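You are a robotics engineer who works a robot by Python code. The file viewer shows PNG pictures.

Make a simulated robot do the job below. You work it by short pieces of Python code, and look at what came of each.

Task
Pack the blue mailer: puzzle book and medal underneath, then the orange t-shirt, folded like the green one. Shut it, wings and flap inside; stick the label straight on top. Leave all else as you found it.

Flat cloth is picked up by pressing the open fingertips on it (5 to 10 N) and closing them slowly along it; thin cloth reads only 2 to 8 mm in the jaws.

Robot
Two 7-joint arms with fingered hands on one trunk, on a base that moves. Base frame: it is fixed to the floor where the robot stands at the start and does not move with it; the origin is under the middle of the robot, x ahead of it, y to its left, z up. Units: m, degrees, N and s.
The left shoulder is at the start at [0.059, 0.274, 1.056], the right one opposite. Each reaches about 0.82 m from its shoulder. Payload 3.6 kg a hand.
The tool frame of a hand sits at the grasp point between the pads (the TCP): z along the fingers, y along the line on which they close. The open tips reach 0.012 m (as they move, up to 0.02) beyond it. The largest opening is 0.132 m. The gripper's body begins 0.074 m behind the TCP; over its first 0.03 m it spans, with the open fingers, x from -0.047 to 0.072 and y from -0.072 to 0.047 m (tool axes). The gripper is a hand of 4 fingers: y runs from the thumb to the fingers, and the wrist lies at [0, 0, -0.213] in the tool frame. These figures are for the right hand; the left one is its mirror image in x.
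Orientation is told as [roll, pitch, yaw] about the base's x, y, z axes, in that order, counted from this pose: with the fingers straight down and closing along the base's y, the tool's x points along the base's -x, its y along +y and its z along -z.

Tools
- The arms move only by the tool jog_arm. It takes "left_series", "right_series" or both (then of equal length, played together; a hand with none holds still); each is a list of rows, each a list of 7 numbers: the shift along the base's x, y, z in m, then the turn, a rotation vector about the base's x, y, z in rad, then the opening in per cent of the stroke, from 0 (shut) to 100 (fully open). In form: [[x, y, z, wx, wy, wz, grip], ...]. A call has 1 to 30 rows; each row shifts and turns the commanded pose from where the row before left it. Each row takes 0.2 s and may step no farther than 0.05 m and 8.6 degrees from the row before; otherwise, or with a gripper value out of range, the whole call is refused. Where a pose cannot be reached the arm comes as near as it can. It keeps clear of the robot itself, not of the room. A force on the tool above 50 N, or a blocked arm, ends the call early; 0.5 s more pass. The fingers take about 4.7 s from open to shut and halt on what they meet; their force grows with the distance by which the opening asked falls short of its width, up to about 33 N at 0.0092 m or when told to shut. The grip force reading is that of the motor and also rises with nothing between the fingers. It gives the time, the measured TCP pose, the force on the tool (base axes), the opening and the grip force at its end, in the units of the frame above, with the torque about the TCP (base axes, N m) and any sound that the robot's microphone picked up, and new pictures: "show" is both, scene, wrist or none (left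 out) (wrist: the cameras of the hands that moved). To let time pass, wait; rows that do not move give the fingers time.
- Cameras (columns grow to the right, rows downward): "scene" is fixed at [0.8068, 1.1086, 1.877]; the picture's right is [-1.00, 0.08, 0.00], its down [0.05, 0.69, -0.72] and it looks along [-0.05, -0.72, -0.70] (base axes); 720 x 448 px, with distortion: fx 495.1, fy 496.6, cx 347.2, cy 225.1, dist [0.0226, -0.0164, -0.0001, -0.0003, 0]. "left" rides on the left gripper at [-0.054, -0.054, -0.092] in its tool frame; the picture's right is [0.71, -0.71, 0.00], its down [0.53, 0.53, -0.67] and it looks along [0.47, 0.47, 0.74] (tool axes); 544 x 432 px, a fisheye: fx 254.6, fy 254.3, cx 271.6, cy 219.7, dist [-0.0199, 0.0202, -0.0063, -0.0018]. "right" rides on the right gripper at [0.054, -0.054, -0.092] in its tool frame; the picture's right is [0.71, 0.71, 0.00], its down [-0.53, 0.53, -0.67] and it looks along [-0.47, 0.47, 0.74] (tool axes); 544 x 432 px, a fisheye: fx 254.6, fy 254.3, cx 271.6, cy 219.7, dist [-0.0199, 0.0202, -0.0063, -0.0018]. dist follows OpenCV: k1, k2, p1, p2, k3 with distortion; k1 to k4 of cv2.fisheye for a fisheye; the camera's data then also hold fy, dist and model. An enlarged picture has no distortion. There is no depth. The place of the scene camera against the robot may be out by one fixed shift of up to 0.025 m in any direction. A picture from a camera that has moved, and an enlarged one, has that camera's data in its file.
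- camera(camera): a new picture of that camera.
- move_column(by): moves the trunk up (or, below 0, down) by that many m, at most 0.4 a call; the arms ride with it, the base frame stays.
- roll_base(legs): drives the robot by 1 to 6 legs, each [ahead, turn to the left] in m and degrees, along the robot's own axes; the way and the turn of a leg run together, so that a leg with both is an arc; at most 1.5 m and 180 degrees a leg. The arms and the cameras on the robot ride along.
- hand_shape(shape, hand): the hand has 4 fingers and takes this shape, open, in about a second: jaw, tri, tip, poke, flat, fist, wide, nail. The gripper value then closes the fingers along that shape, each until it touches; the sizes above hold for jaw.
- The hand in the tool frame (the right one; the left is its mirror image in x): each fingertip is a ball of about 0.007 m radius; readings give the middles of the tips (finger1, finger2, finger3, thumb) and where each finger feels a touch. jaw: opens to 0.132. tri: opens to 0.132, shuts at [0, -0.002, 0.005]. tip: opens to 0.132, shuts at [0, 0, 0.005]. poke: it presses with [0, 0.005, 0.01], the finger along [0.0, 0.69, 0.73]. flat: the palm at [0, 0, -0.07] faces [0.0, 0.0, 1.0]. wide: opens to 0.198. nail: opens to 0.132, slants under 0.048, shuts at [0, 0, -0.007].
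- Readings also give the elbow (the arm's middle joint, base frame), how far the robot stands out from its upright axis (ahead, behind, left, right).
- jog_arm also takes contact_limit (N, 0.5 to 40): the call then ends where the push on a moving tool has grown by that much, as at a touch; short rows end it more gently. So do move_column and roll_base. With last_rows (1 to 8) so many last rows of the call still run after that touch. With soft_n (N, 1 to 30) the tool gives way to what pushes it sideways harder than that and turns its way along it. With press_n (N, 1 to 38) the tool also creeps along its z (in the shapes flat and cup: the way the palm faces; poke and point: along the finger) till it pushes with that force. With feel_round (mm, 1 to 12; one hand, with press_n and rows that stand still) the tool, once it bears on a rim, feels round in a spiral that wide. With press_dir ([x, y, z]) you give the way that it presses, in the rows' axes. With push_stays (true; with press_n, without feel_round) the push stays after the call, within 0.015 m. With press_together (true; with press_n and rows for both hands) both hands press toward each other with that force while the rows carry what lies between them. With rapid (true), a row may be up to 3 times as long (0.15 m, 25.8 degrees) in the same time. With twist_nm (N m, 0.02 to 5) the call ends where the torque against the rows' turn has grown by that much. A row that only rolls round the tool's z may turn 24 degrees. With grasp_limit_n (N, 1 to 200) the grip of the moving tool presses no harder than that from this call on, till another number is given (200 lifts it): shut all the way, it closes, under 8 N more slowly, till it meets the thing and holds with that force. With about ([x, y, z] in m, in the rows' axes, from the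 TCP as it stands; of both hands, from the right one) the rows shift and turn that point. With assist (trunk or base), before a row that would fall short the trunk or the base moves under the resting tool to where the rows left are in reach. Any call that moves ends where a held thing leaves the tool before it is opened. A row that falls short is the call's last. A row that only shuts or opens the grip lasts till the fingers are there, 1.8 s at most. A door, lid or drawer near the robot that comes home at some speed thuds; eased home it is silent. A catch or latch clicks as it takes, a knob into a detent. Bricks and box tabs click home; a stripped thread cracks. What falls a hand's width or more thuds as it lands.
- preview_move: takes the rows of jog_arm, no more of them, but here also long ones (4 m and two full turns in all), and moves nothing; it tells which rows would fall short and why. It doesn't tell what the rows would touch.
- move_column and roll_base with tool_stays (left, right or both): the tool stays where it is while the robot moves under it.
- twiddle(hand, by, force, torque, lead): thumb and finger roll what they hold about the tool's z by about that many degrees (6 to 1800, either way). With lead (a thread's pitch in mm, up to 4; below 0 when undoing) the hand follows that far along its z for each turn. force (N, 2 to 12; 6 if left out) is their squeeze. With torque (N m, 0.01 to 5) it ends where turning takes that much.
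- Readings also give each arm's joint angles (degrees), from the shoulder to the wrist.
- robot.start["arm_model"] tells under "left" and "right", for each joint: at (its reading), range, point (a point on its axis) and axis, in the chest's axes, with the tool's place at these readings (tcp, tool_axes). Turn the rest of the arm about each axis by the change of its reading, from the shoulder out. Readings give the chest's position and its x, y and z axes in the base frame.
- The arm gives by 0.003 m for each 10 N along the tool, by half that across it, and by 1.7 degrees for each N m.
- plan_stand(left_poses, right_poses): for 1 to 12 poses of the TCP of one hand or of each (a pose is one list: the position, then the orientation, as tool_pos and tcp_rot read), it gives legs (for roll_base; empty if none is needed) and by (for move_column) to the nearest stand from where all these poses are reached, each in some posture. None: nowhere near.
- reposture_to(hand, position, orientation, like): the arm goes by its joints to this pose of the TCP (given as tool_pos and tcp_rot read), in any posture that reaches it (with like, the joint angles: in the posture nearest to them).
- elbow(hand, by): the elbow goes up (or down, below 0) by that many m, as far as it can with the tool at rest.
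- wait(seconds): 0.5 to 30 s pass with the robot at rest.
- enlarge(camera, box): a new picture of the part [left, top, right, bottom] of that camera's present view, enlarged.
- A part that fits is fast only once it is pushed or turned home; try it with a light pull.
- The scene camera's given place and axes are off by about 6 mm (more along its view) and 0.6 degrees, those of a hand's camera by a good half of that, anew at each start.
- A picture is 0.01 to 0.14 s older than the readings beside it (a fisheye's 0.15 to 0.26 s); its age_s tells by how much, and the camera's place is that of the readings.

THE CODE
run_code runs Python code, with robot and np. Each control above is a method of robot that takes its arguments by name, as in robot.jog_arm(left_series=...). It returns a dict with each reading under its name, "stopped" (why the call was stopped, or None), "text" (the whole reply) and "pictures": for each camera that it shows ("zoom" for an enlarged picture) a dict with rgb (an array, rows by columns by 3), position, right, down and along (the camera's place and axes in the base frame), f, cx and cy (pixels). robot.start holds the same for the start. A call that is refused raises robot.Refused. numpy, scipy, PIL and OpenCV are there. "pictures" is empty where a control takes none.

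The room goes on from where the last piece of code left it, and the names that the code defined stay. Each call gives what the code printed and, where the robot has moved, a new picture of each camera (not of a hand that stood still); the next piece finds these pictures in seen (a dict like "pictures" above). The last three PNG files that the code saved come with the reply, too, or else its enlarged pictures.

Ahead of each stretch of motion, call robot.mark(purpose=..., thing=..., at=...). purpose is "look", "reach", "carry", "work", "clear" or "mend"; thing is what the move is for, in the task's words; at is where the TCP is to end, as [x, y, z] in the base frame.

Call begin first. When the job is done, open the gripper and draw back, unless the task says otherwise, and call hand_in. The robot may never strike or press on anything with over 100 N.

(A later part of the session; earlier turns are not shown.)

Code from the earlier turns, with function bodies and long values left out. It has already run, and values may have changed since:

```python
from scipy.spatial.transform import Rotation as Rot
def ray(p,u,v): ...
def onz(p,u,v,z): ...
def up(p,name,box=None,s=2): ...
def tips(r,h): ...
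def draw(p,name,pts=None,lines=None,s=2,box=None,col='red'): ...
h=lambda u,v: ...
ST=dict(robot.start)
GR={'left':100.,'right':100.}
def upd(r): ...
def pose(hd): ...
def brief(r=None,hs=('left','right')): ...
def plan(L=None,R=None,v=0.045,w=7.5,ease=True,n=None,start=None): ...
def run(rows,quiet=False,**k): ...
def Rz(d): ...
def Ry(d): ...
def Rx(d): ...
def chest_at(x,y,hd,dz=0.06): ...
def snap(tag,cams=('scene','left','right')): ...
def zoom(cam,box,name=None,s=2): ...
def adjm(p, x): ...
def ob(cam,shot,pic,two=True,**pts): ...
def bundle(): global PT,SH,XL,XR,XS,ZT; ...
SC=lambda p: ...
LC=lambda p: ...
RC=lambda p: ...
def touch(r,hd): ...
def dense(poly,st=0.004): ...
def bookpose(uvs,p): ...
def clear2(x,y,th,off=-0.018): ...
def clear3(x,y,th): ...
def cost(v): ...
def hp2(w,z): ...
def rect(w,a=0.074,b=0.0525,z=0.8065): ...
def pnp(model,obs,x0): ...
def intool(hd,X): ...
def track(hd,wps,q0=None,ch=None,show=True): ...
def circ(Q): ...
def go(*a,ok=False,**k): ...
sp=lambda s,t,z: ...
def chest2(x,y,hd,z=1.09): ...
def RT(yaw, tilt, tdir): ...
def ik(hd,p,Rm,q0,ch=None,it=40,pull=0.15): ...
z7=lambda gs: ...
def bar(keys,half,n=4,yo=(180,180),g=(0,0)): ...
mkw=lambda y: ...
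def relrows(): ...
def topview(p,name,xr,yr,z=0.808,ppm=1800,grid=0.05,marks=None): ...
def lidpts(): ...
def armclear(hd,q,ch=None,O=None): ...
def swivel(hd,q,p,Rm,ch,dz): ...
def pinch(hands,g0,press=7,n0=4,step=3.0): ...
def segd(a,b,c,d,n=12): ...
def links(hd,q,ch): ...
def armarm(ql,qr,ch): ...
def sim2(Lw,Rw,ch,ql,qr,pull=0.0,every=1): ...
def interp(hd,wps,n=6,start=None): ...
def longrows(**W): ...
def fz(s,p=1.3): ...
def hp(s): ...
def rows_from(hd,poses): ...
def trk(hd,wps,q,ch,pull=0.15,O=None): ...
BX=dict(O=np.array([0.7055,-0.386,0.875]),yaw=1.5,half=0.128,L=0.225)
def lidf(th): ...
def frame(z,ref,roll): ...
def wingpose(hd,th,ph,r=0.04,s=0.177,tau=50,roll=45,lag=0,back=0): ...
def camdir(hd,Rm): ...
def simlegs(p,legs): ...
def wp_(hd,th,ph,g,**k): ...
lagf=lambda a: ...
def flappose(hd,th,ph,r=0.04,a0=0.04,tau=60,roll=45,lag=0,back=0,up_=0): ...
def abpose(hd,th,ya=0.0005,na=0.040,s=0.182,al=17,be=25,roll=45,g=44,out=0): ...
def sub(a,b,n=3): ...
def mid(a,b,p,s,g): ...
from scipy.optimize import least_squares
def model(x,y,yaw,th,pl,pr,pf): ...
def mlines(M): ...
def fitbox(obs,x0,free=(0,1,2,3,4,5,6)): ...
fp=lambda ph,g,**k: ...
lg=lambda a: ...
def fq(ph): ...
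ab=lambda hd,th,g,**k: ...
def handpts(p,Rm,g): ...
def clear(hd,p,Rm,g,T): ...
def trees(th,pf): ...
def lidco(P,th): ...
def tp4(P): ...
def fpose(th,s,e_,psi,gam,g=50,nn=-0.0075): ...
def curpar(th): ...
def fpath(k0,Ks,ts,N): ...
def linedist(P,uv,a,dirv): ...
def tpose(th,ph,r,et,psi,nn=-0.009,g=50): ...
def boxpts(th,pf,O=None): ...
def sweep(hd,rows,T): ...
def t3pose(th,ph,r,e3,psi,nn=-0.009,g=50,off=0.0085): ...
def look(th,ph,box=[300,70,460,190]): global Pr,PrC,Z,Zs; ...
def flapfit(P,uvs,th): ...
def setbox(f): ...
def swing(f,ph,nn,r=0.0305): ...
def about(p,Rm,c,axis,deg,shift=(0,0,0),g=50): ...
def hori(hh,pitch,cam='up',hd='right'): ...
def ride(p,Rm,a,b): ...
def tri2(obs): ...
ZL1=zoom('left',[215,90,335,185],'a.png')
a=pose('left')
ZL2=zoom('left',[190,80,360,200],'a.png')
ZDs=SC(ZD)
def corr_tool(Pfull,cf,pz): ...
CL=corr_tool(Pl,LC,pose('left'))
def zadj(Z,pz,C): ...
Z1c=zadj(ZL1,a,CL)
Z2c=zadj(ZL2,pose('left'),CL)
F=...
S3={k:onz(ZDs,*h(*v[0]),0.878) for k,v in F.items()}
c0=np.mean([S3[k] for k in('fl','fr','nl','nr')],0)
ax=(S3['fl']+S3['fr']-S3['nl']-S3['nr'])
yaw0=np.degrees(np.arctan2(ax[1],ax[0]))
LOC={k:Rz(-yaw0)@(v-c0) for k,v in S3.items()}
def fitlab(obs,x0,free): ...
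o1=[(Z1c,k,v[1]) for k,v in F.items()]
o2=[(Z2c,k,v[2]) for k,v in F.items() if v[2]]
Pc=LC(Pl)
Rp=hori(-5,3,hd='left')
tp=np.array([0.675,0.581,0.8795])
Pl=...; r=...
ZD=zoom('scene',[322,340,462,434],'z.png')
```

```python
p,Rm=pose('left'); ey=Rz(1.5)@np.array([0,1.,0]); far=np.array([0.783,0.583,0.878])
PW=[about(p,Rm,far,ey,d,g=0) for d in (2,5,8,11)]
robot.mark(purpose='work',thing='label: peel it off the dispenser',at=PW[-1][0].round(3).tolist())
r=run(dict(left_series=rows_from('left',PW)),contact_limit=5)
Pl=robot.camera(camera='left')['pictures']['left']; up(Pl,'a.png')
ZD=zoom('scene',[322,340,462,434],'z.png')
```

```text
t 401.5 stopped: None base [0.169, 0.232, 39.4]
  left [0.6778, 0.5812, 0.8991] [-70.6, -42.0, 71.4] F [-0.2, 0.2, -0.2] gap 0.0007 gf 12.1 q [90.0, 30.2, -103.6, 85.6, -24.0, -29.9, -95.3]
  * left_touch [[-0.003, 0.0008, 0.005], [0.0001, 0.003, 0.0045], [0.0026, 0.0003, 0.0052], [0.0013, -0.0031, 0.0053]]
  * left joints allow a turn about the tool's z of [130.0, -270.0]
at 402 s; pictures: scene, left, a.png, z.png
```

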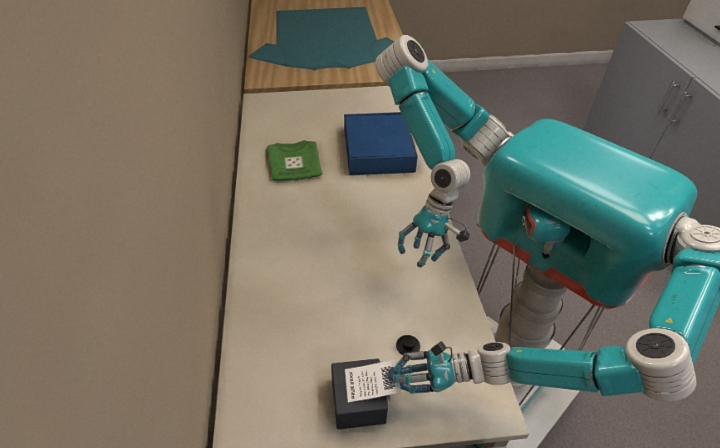

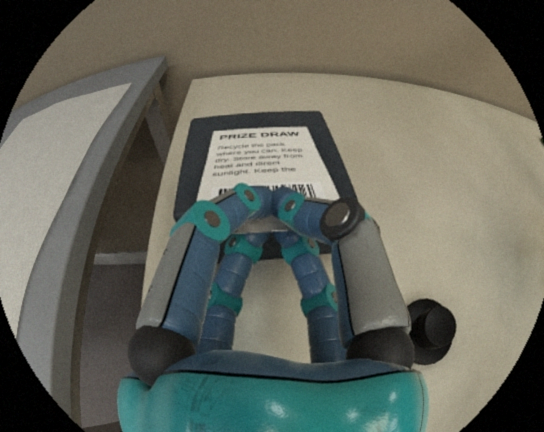

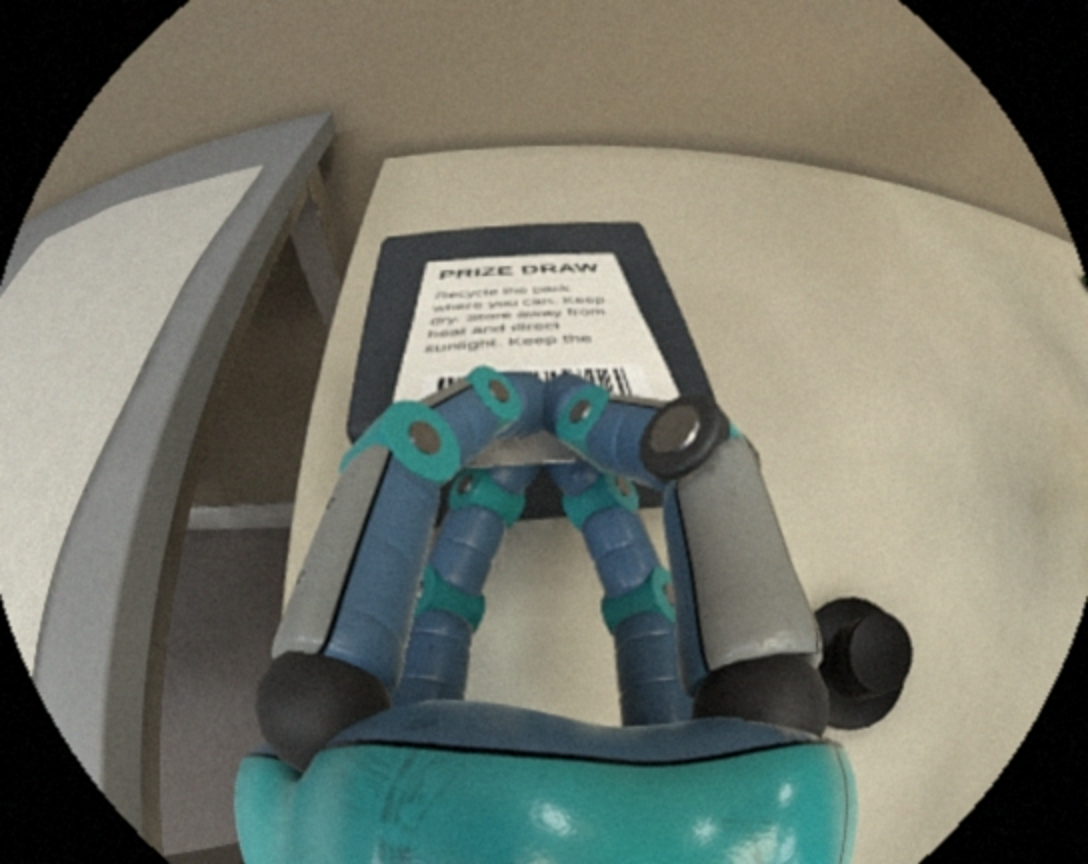

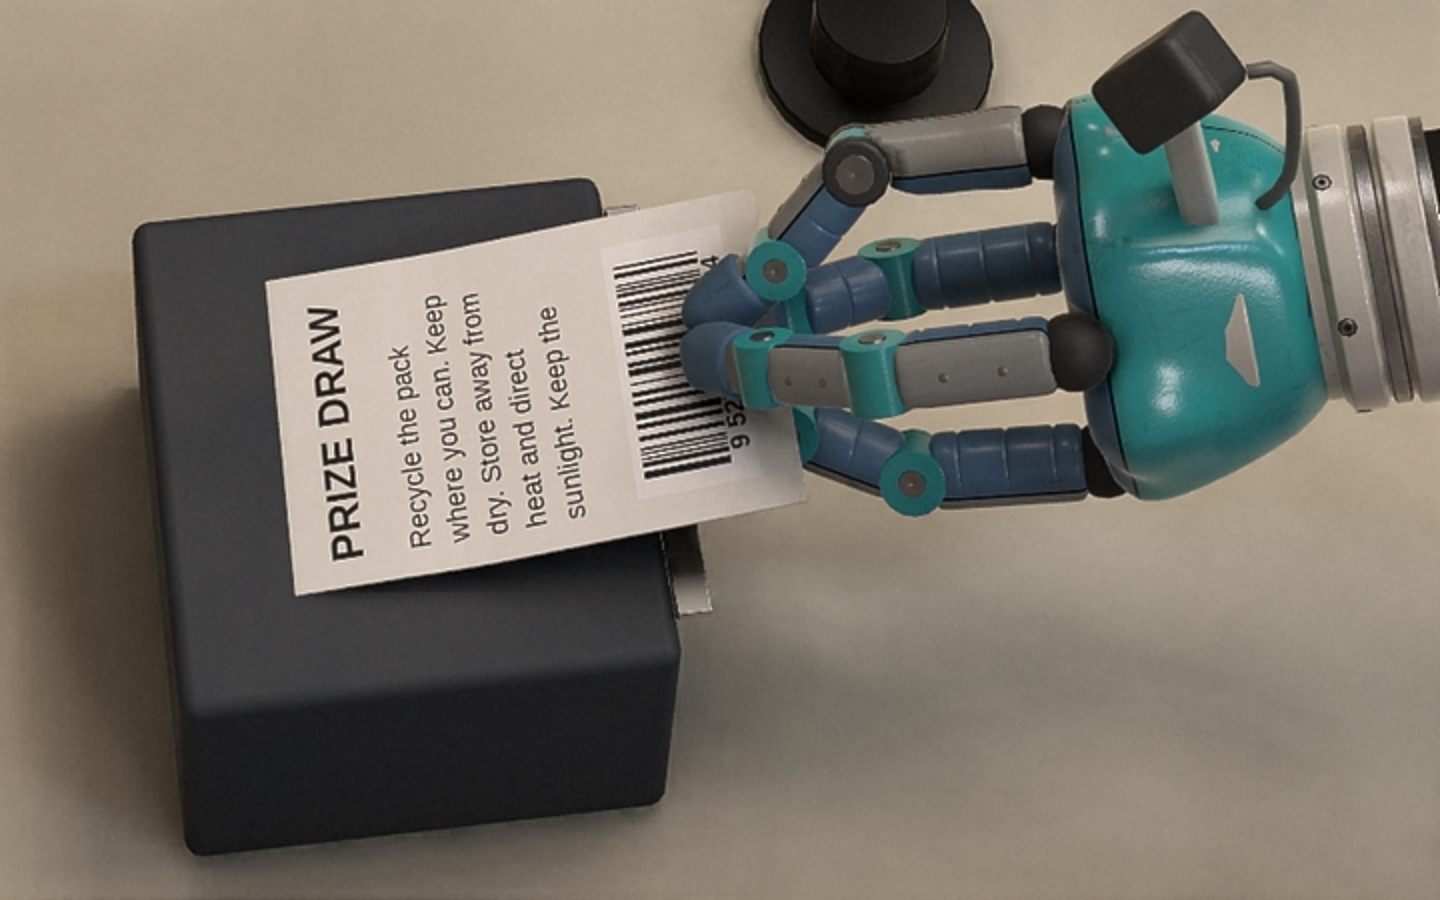

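```python
p,Rm=pose('left')
W=[(p+[-0.005,0,0.05],Rm,0),(p+[-0.05,-0.008,0.095],Rm,0),(p+[-0.11,-0.025,0.105],Rz(6)@Rm,0)]
robot.mark(purpose='carry',thing='label, to the top of the blue mailer',at=[0.545,-0.355,0.92])
r=go(L=W,v=0.022)
Pl=robot.camera(camera='left')['pictures']['left']; up(Pl,'a.png')
ZD=zoom('scene',[352,300,512,420],'z.png')
Pr=robot.camera(camera='right')['pictures']['right']; up(Pr,'r1.png')
```

```text
rows 10 every row is in reach
left fingertips at the last pose, as now bent (base frame): [[0.573, 0.561, 1.008], [0.572, 0.56, 0.999], [0.571, 0.552, 1.0], [0.573, 0.551, 1.009]]
t 404.0 stopped: None base [0.169, 0.2321, 39.4]
  left [0.5675, 0.5565, 1.0054] [-70.6, -42.0, 77.3] F [0.0, 0.2, 0.1] gap 0.0007 gf 12.0 q [109.2, 45.5, -109.3, 122.7, -3.3, -52.0, -101.1]
  * left_touch [[-0.0034, 0.0014, 0.005], [-0.001, 0.0026, 0.0053], [0.0027, 0.0001, 0.0044], [0.0001, -0.0023, 0.0053]]
  * left joints allow a turn about the tool's z of [120.0, -290.0]
at 404 s; pictures: scene, left, a.png, z.png, r1.png
```

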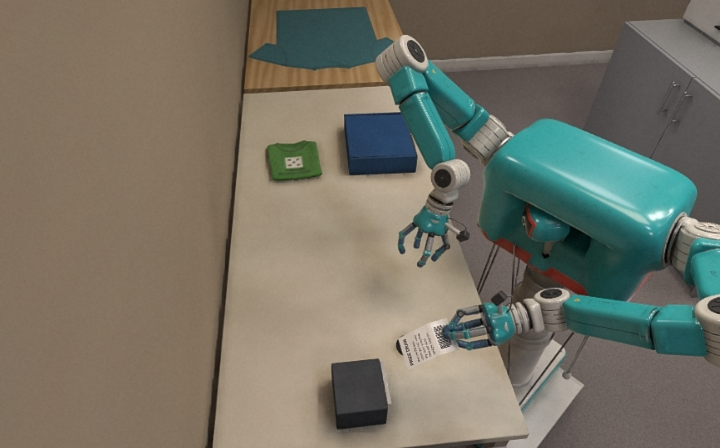

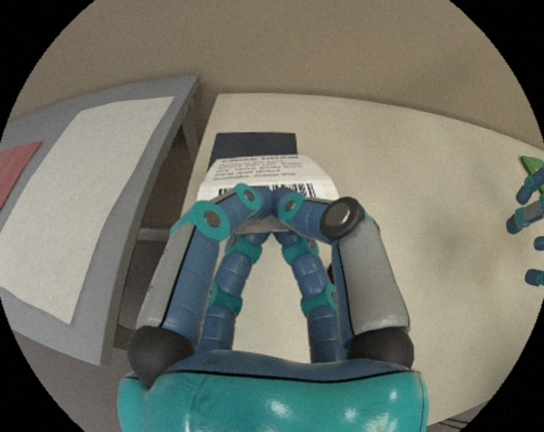

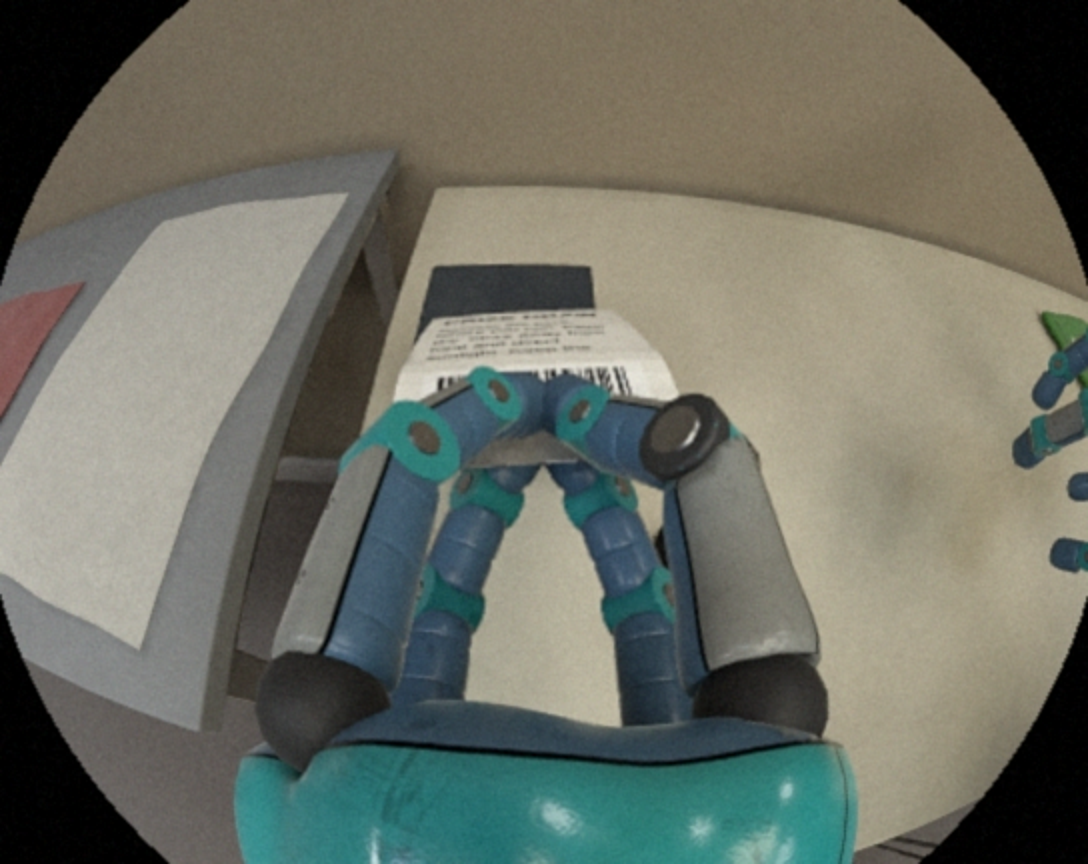

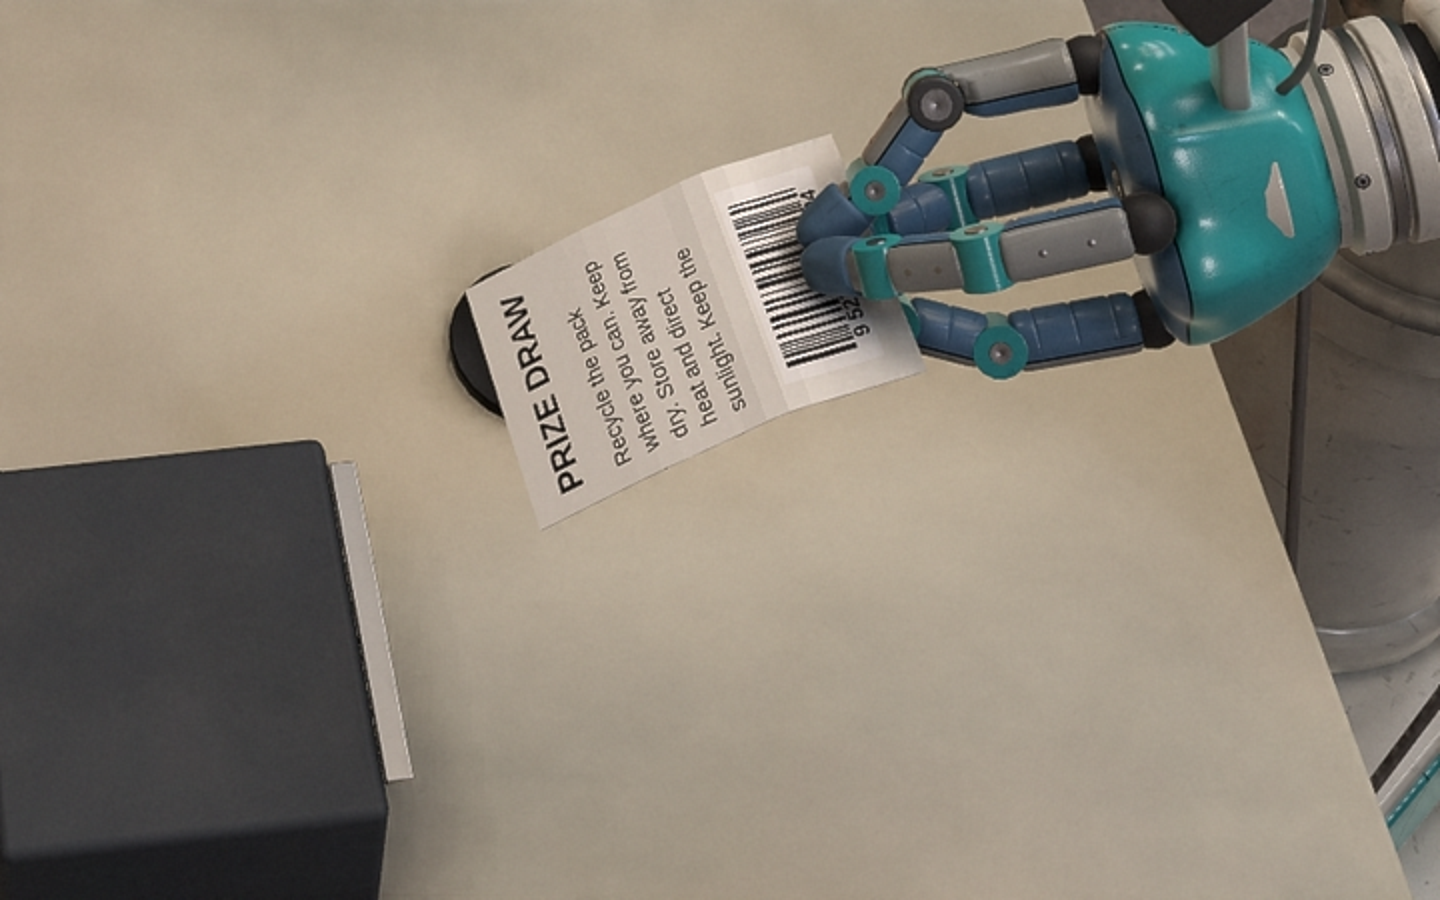

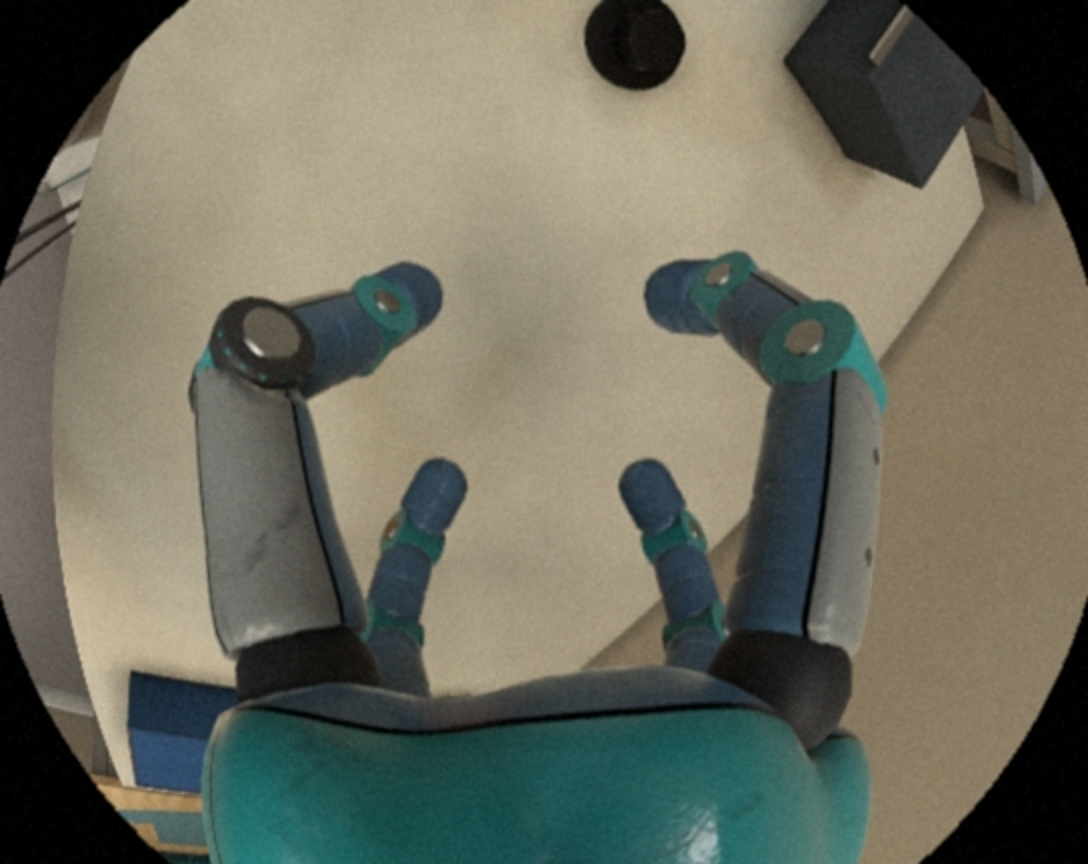

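```python
ZDs=SC(ZD); p,Rm=pose('left'); Z3=zadj(zoom('left',[180,120,360,240],'a.png'),pose('left'),CL)
def labshape(x):
    # x: near-edge middle xyz, yaw, roll, three pitches
    Q=Rz(x[3])@Rx(x[4]); c=np.array(x[:3]); M={}
    for i in range(4):
        M['l%d'%i]=c+Q@[0,0.03775,0]; M['r%d'%i]=c-Q@[0,0.03775,0]
        if i<3: c=c+Q@Ry(x[5+i])@np.array([0.113/3,0,0])
    return M
def lablines(M): return [[M['l0'],M['l1'],M['l2'],M['l3'],M['r3'],M['r2'],M['r1'],M['r0'],M['l0']],[M['l1'],M['r1']],[M['l2'],M['r2']]]
def fitshape(obs,x0,extra=None,free=range(8)):
    x0=np.array(x0,float); free=list(free)
    def res(v):
        x=x0.copy(); x[free]=v; M=labshape(x); out=[]
        for P_,k,uv in obs:
            o,d=ray(P_,*h(*uv)); q=M[k]-o; out+=list(q-d*(q@d))
        if extra: out+=list(extra(x,M))
        return out
    s=least_squares(res,x0[free],x_scale=np.array([.01,.01,.01,3,3,5,5,5])[free]); x=x0.copy(); x[free]=s.x
    print(x.round(4),(1000*np.linalg.norm(s.fun[:3*len(obs)].reshape(-1,3),axis=1)).round(1)); return x
PlC=LC(Pl)
obs=[(ZDs,'r0',(830,134)),(ZDs,'l0',(926,371)),(ZDs,'r1',(694,173)),(ZDs,'l1',(780,413)),(ZDs,'r3',(467,291)),(ZDs,'l3',(542,528)),(PlC,'l3',(433,319)),(PlC,'r3',(611,310))]
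xl=fitshape(obs,list(p)+[7,0,10,35,40]); M=labshape(xl)
print({k:(v-p).round(4) for k,v in M.items()})
draw(ZDs,'z.png',lines=lablines(M),pts=tips(ST,'left')); draw(Z3,'a.png',lines=lablines(M))
```

```text
[ 0.5623  0.5579  1.0043  6.245  -0.6107 13.2537 22.6915 42.4868] [0.6 1.2 0.8 1.  0.7 0.3 0.6 1.2]
{'l0': array([-0.0093,  0.0389, -0.0015]), 'r0': array([-0.0011, -0.0362, -0.0007]), 'l1': array([ 0.0272,  0.0428, -0.0101]), 'r1': array([ 0.0354, -0.0323, -0.0093]), 'l2': array([ 0.0617,  0.0464, -0.0247]), 'r2': array([ 0.0699, -0.0286, -0.0239]), 'l3': array([ 0.0894,  0.0492, -0.0501]), 'r3': array([ 0.0976, -0.0259, -0.0493])}
at 404 s; pictures: z.png, a.png
```

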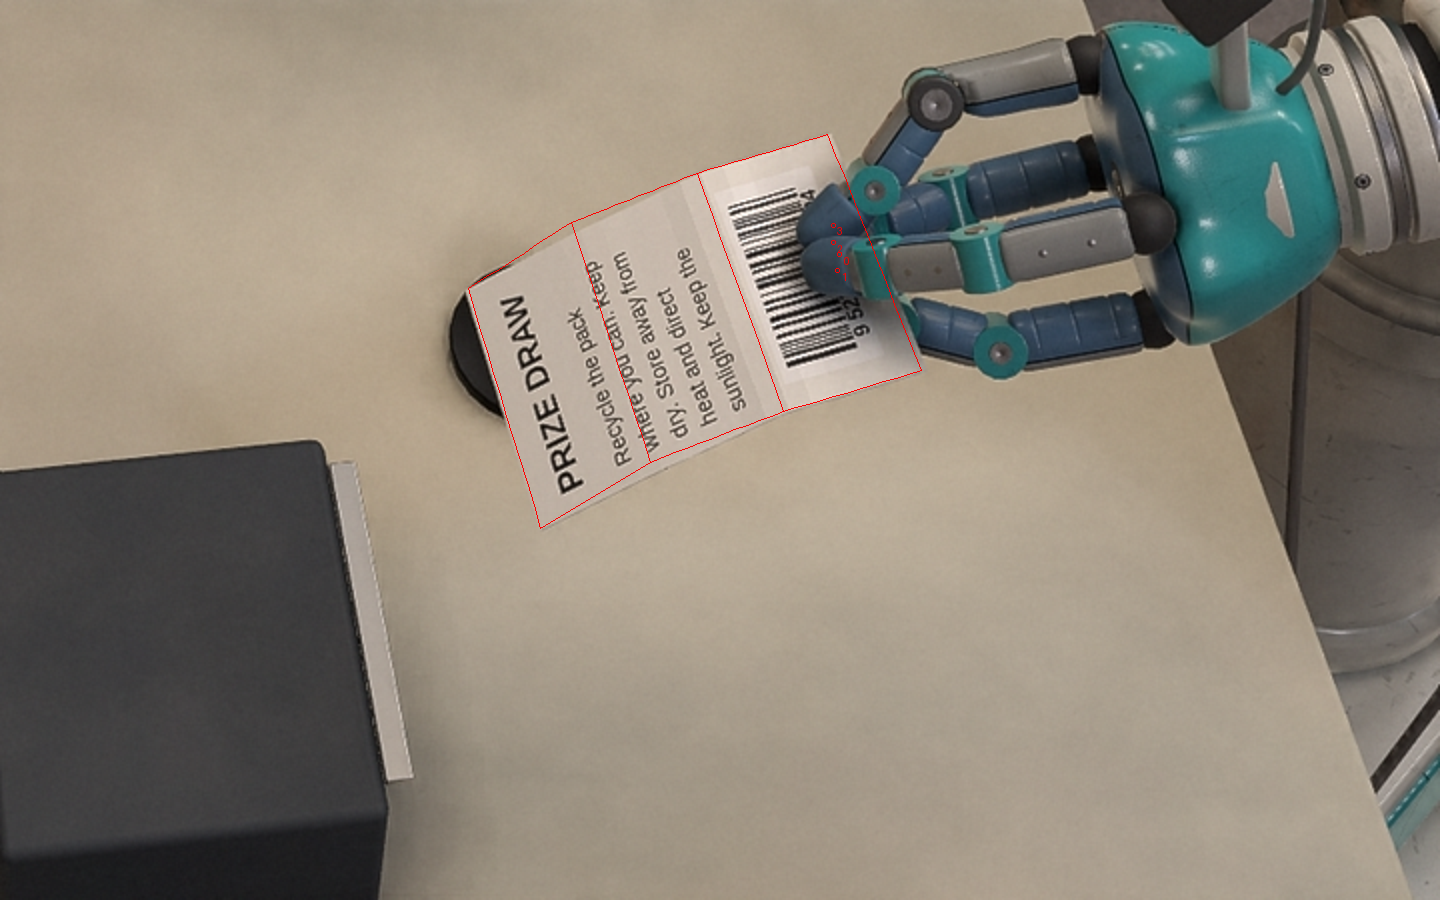

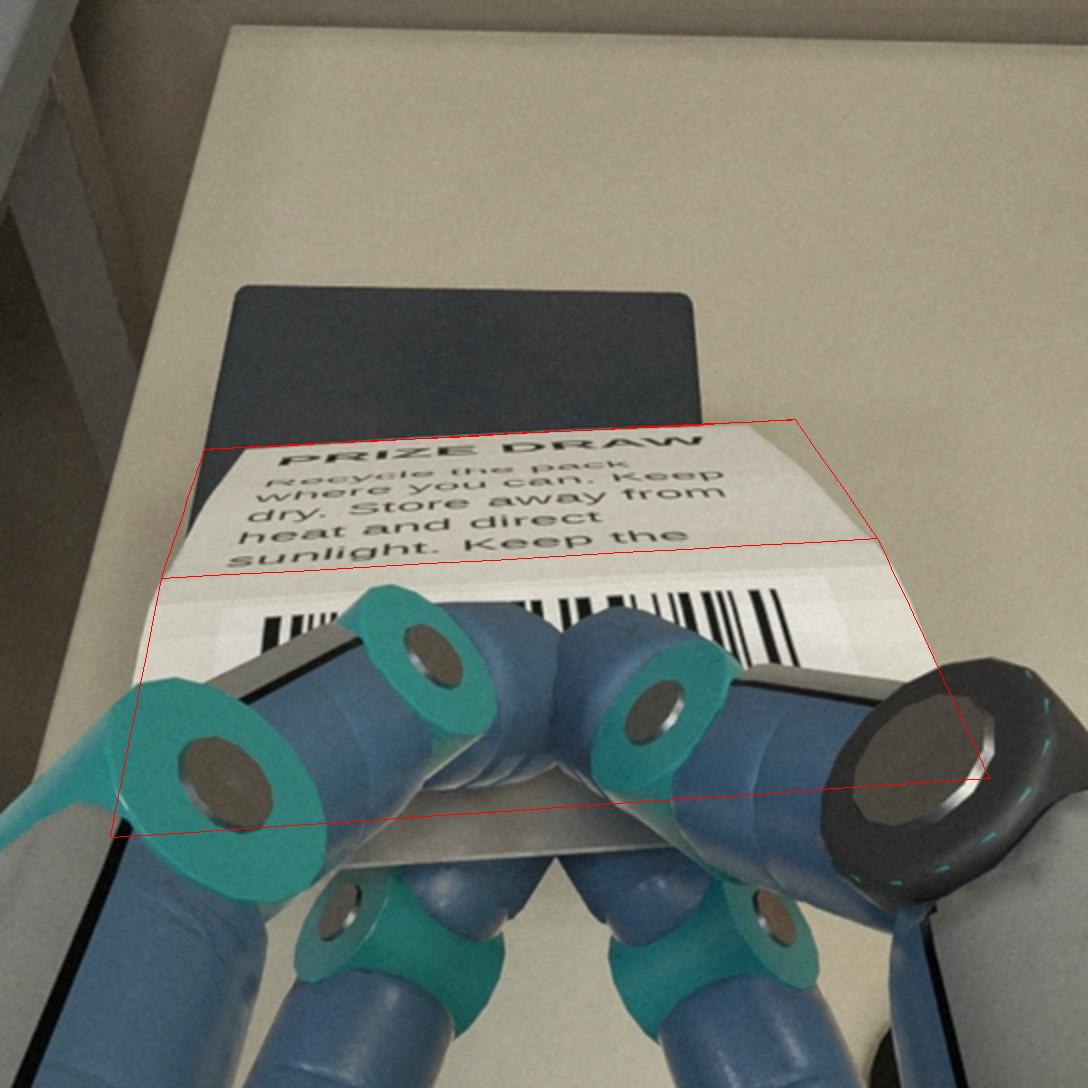

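```python
Rq=Rz(-7.2)@pose('left')[1]; ql=np.array(ST['left_joint angles']); qr=np.array(ST['right_joint angles'])
for Q in [(0.11,-0.39,8),(0.09,-0.40,10)]:
    chQ=chest2(*Q)
    q=trk('left',[(np.array([0.55,-0.355,0.96]),Rq),(np.array([0.55,-0.355,0.915]),Rq),(np.array([0.50,-0.35,0.93]),Rq)],ql,chQ,pull=0.05)
    Rpr=frame(np.array([0.27,0.05,-0.96]),np.array([1.,0,0]),45)
    q2=trk('right',[(np.array([0.665,-0.355,0.895]),Rpr)],qr,chQ,pull=0.05); print(armarm(q,q2,chQ))
r=upd(robot.roll_base(legs=[[-0.17,48],[-0.54,0],[0,-79]])); brief(r)
Pl=robot.camera(camera='left')['pictures']['left']; up(Pl,'a.png')
Z=zoom('scene',[300,30,460,190],'z.png')
```

```text
l [ 0.55  -0.355  0.96 ] [-71. -42.  70.] q [  99.   21.  -98.  125.   12. -101. -105.] err 0.0 elb [ 0.43 -0.08  1.14] lid 0.099
l [ 0.55  -0.355  0.915] [-71. -42.  70.] q [  93.   19. -103.  121.    6. -101. -104.] err 0.0 elb [ 0.43 -0.09  1.1 ] lid 0.074
l [ 0.5  -0.35  0.93] [-71. -42.  70.] q [  93.   17. -101.  130.    7. -112. -103.] err 0.0 elb [ 0.44 -0.1   1.1 ] lid 0.1
r [ 0.665 -0.355  0.895] [   9.   13. -134.] q [102.  29. -93.  79. -90.  69. -55.] err 0.0 elb [ 0.51 -0.63  1.17] lid 0.057
0.21
l [ 0.55  -0.355  0.96 ] [-71. -42.  70.] q [ 101.   23. -100.  122.   12.  -94. -104.] err 0.0 elb [ 0.4  -0.08  1.15] lid 0.101
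l [ 0.55  -0.355  0.915] [-71. -42.  70.] q [  94.   20. -103.  118.    5.  -95. -104.] err 0.0 elb [ 0.4  -0.08  1.11] lid 0.074
l [ 0.5  -0.35  0.93] [-71. -42.  70.] q [  94.   19. -101.  128.    5. -105. -105.] err 0.0 elb [ 0.4  -0.09  1.1 ] lid 0.1
r [ 0.665 -0.355  0.895] [   9.   13. -134.] q [101.  29. -93.  74. -89.  69. -58.] err 0.0 elb [ 0.5  -0.62  1.16] lid 0.057
0.21
t 413.4 stopped: None base [0.0699, -0.3943, 8.1]
  left [0.5798, -0.3225, 1.0046] [-70.5, -42.0, 46.1] F [0.0, 0.2, 0.0] gap 0.0007 gf 12.4 q [109.1, 45.3, -109.2, 122.5, -3.3, -52.0, -101.1]
  right [0.4668, -0.5362, 0.9793] [15.4, 14.7, -126.4] F [0.9, -0.4, -0.7] gap 0.0661 gf 0.0 q [139.7, 64.7, -122.8, 139.3, -88.8, 53.6, -39.6]
  * left_touch [[-0.0031, 0.0016, 0.0051], [0.0, 0.0023, 0.0047], [0.0031, -0.0002, 0.0052], [-0.0001, -0.0044, 0.0054]]
at 413 s; pictures: scene, right, left, a.png, z.png
```

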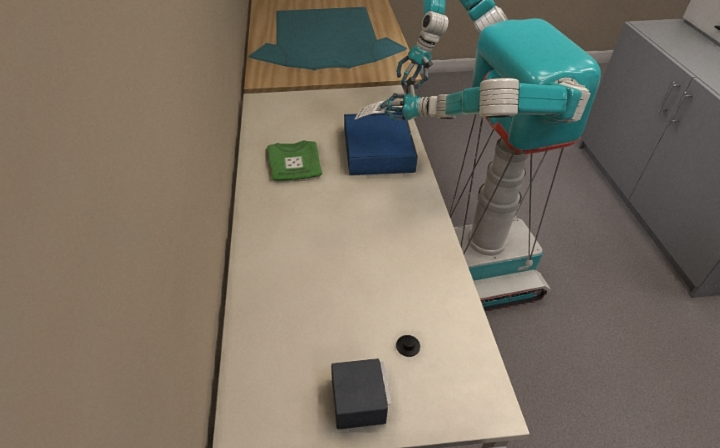

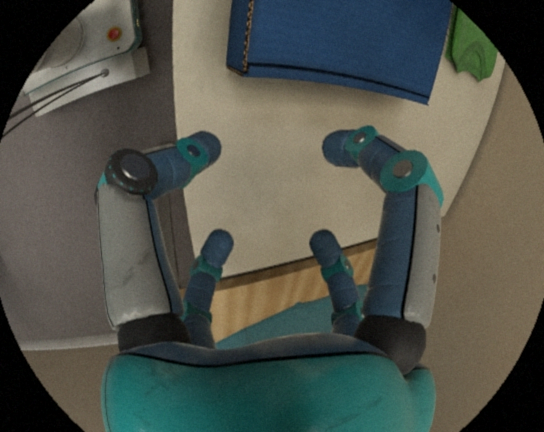

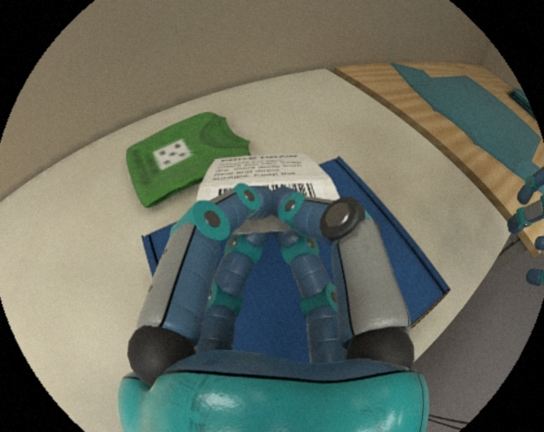

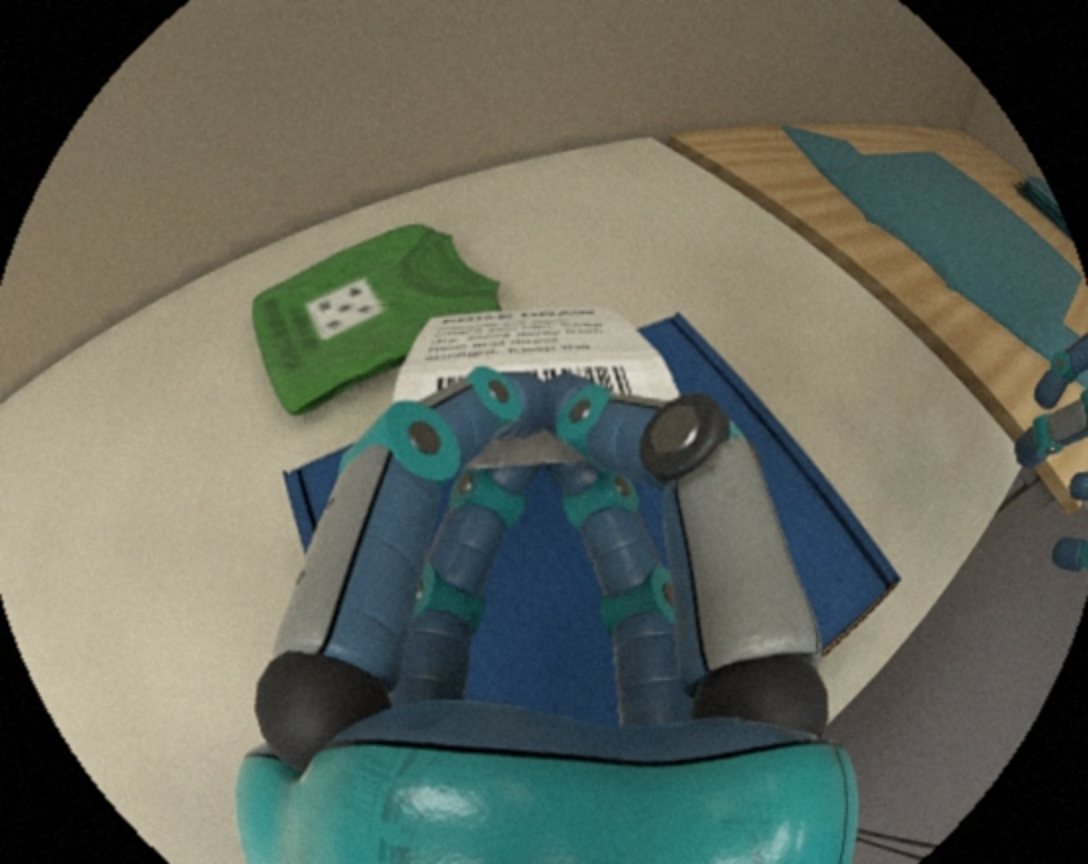

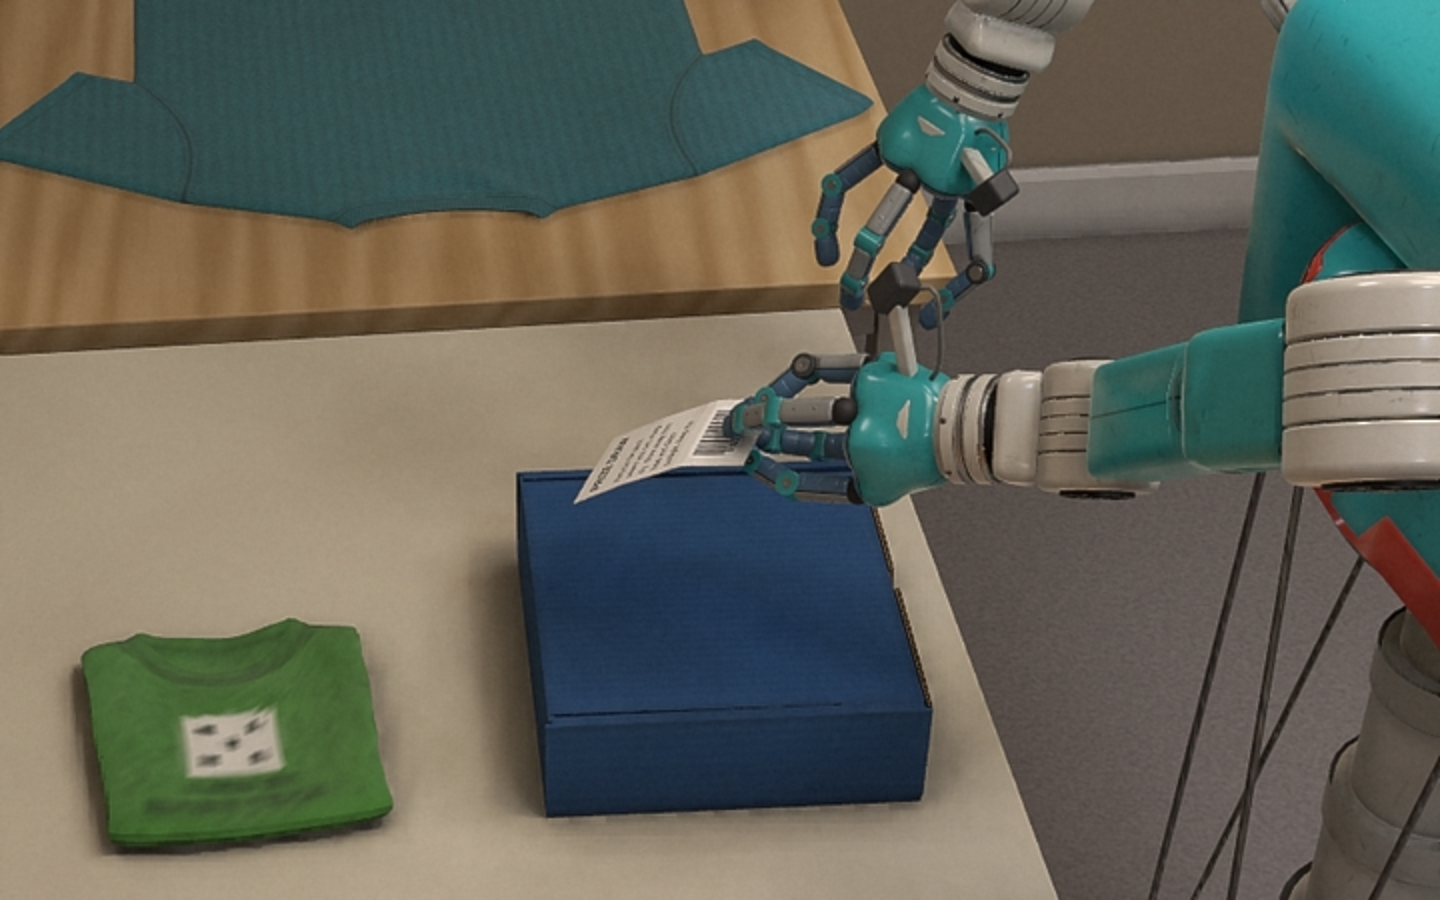

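```python
Zs=SC(Z)
xb=fitbox([(Zs,'FL',(932,709)),(Zs,'FbL',(921,799)),(Zs,'BL',(545,726)),(Zs,'BbL',(546,817)),(Zs,'BR',(517,473))],[0.706,-0.354,-0.7,0,90,90,90],free=(0,1,2))
xbl=fitbox([(LC(Pl),'BL',(284,474)),(LC(Pl),'BR',(679,313)),(LC(Pl),'FR',(901,579))],xb,free=(0,1,2))
BX['O']=np.array([xb[0],xb[1],0.874]); BX['yaw']=float(xb[2])
u,n,e=lidf(0); FE=BX['O']+u*(0.1118-0.0565); FE[2]=0.874; print('far edge target',FE)
p,Rm=pose('left'); hd_now=np.degrees(np.arctan2(Rm[1,2],Rm[0,2])); print(hd_now)
Rq=Rz(BX['yaw']-6.0-hd_now)@Rm
ph=FE+u*0.094-e*0.001+[0,0,0.066]
Rpr=Rz(BX['yaw'])@frame(np.array([np.sin(np.radians(17)),0,-np.cos(np.radians(17))]),np.array([1.,0,0]),45)
def presspose(c,Rm,g):
    P_=(np.zeros(3),Rm,g); t=tp4(P_); i=np.argsort(t[:,2])[:2]
    return (np.array(c)-t[i].mean(0)+[0,0,0.007],Rm,g)
PRh=presspose(FE+u*0.010+[0,0,0.065],Rpr,40); print(ph,PRh[0])
a=pose('right')
WL=[mid((p,Rm),(None,Rq),(p+ph)/2+[0,0,0.005],0.55,0),(ph,Rq,0)]
WR=[mid(a,PRh,[0.61,-0.48,0.975],0.55,45),PRh]
rows=plan(L=WL,R=WR,v=0.03,w=4)
def pairclear(rows):
    S={hd:list(pose(hd)) for hd in('left','right')}; out=[]
    for i in range(len(next(iter(rows.values())))):
        H={}
        for hd in S:
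            g=GR[hd]
            if hd+'_series' in rows:
                r_=rows[hd+'_series'][i]; S[hd]=[S[hd][0]+r_[:3],Rot.from_rotvec(r_[3:6]).as_matrix()@S[hd][1]]; g=r_[6]
            P_,rr=handpts(S[hd][0],S[hd][1],g); H[hd]=(np.vstack([P_,S[hd][0]+S[hd][1]@[(-1 if hd=='left' else 1)*0.06,-0.06,-0.10]]),np.r_[rr,0.03])
        out.append(round(float((np.linalg.norm(H['left'][0][:,None]-H['right'][0][None],axis=2)-H['left'][1][:,None]-H['right'][1][None]).min()),3))
    return out
pc=pairclear(rows); print(pc)
pv=robot.preview_move(**rows)['text']; print(pv)
if pv.startswith('every') and min(pc)>0.02:
    robot.mark(purpose='carry',thing='label, to the top of the blue mailer',at=(ph-[0,0,0.03]).round(3).tolist())
    r=run(rows)
    Z=zoom('scene',[336,100,432,176],'z.png'); Zs=SC(Z)
    Z3=zadj(zoom('left',[130,90,410,280],'a.png'),pose('left'),CL)
    Pr=robot.camera(camera='right')['pictures']['right']; up(Pr,'r1.png')
```

```text
[ 0.7064 -0.3553 -0.6363  0.     90.     90.     90.    ] [('FL', np.float64(0.9)), ('FbL', np.float64(1.4)), ('BL', np.float64(1.3)), ('BbL', np.float64(0.6)), ('BR', np.float64(0.2))]
[ 0.6974 -0.3632 -1.1257  0.     90.     90.     90.    ] [('BL', np.float64(0.9)), ('BR', np.float64(0.9)), ('FR', np.float64(1.6))]
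far edge target [ 0.6511 -0.3546  0.874 ]
-30.569529865234458
[ 0.5571 -0.3546  0.94  ] [ 0.6623 -0.3548  0.9577]
[0.117, 0.094, 0.068, 0.047, 0.034, 0.031, 0.036, 0.031, 0.022, 0.032, 0.035, 0.042]
every row is in reach
left fingertips at the last pose, as now bent (base frame): [[0.563, -0.351, 0.943], [0.562, -0.351, 0.934], [0.56, -0.36, 0.935], [0.562, -0.36, 0.944]]
right fingertips at the last pose, as now bent (base frame): [[0.69, -0.327, 0.962], [0.69, -0.384, 0.962], [0.636, -0.383, 0.945], [0.636, -0.327, 0.945]]
t 416.3 stopped: None base [0.0716, -0.3945, 7.9]
  left [0.5573, -0.355, 0.9402] [-70.3, -42.1, 69.7] F [0.2, 0.0, -0.1] gap 0.0007 gf 12.4 q [103.5, 20.7, -106.0, 116.3, 13.1, -90.0, -98.4]
  right [0.6616, -0.3548, 0.9575] [12.3, 11.9, -134.3] F [0.7, -0.5, -0.6] gap 0.0536 gf 0.1 q [118.0, 24.2, -111.4, 66.5, -66.2, 63.5, -67.7]
  * left_touch [[-0.0029, 0.0017, 0.0046], [0.0001, 0.0028, 0.0051], [0.0036, -0.0003, 0.0046], [-0.0003, -0.0052, 0.0047]]
  * left joints allow a turn about the tool's z of [60.0, -240.0]
  * right joints allow a turn about the tool's z of [210.0, -100.0]
at 416 s; pictures: scene, right, left, z.png, a.png, r1.png
```

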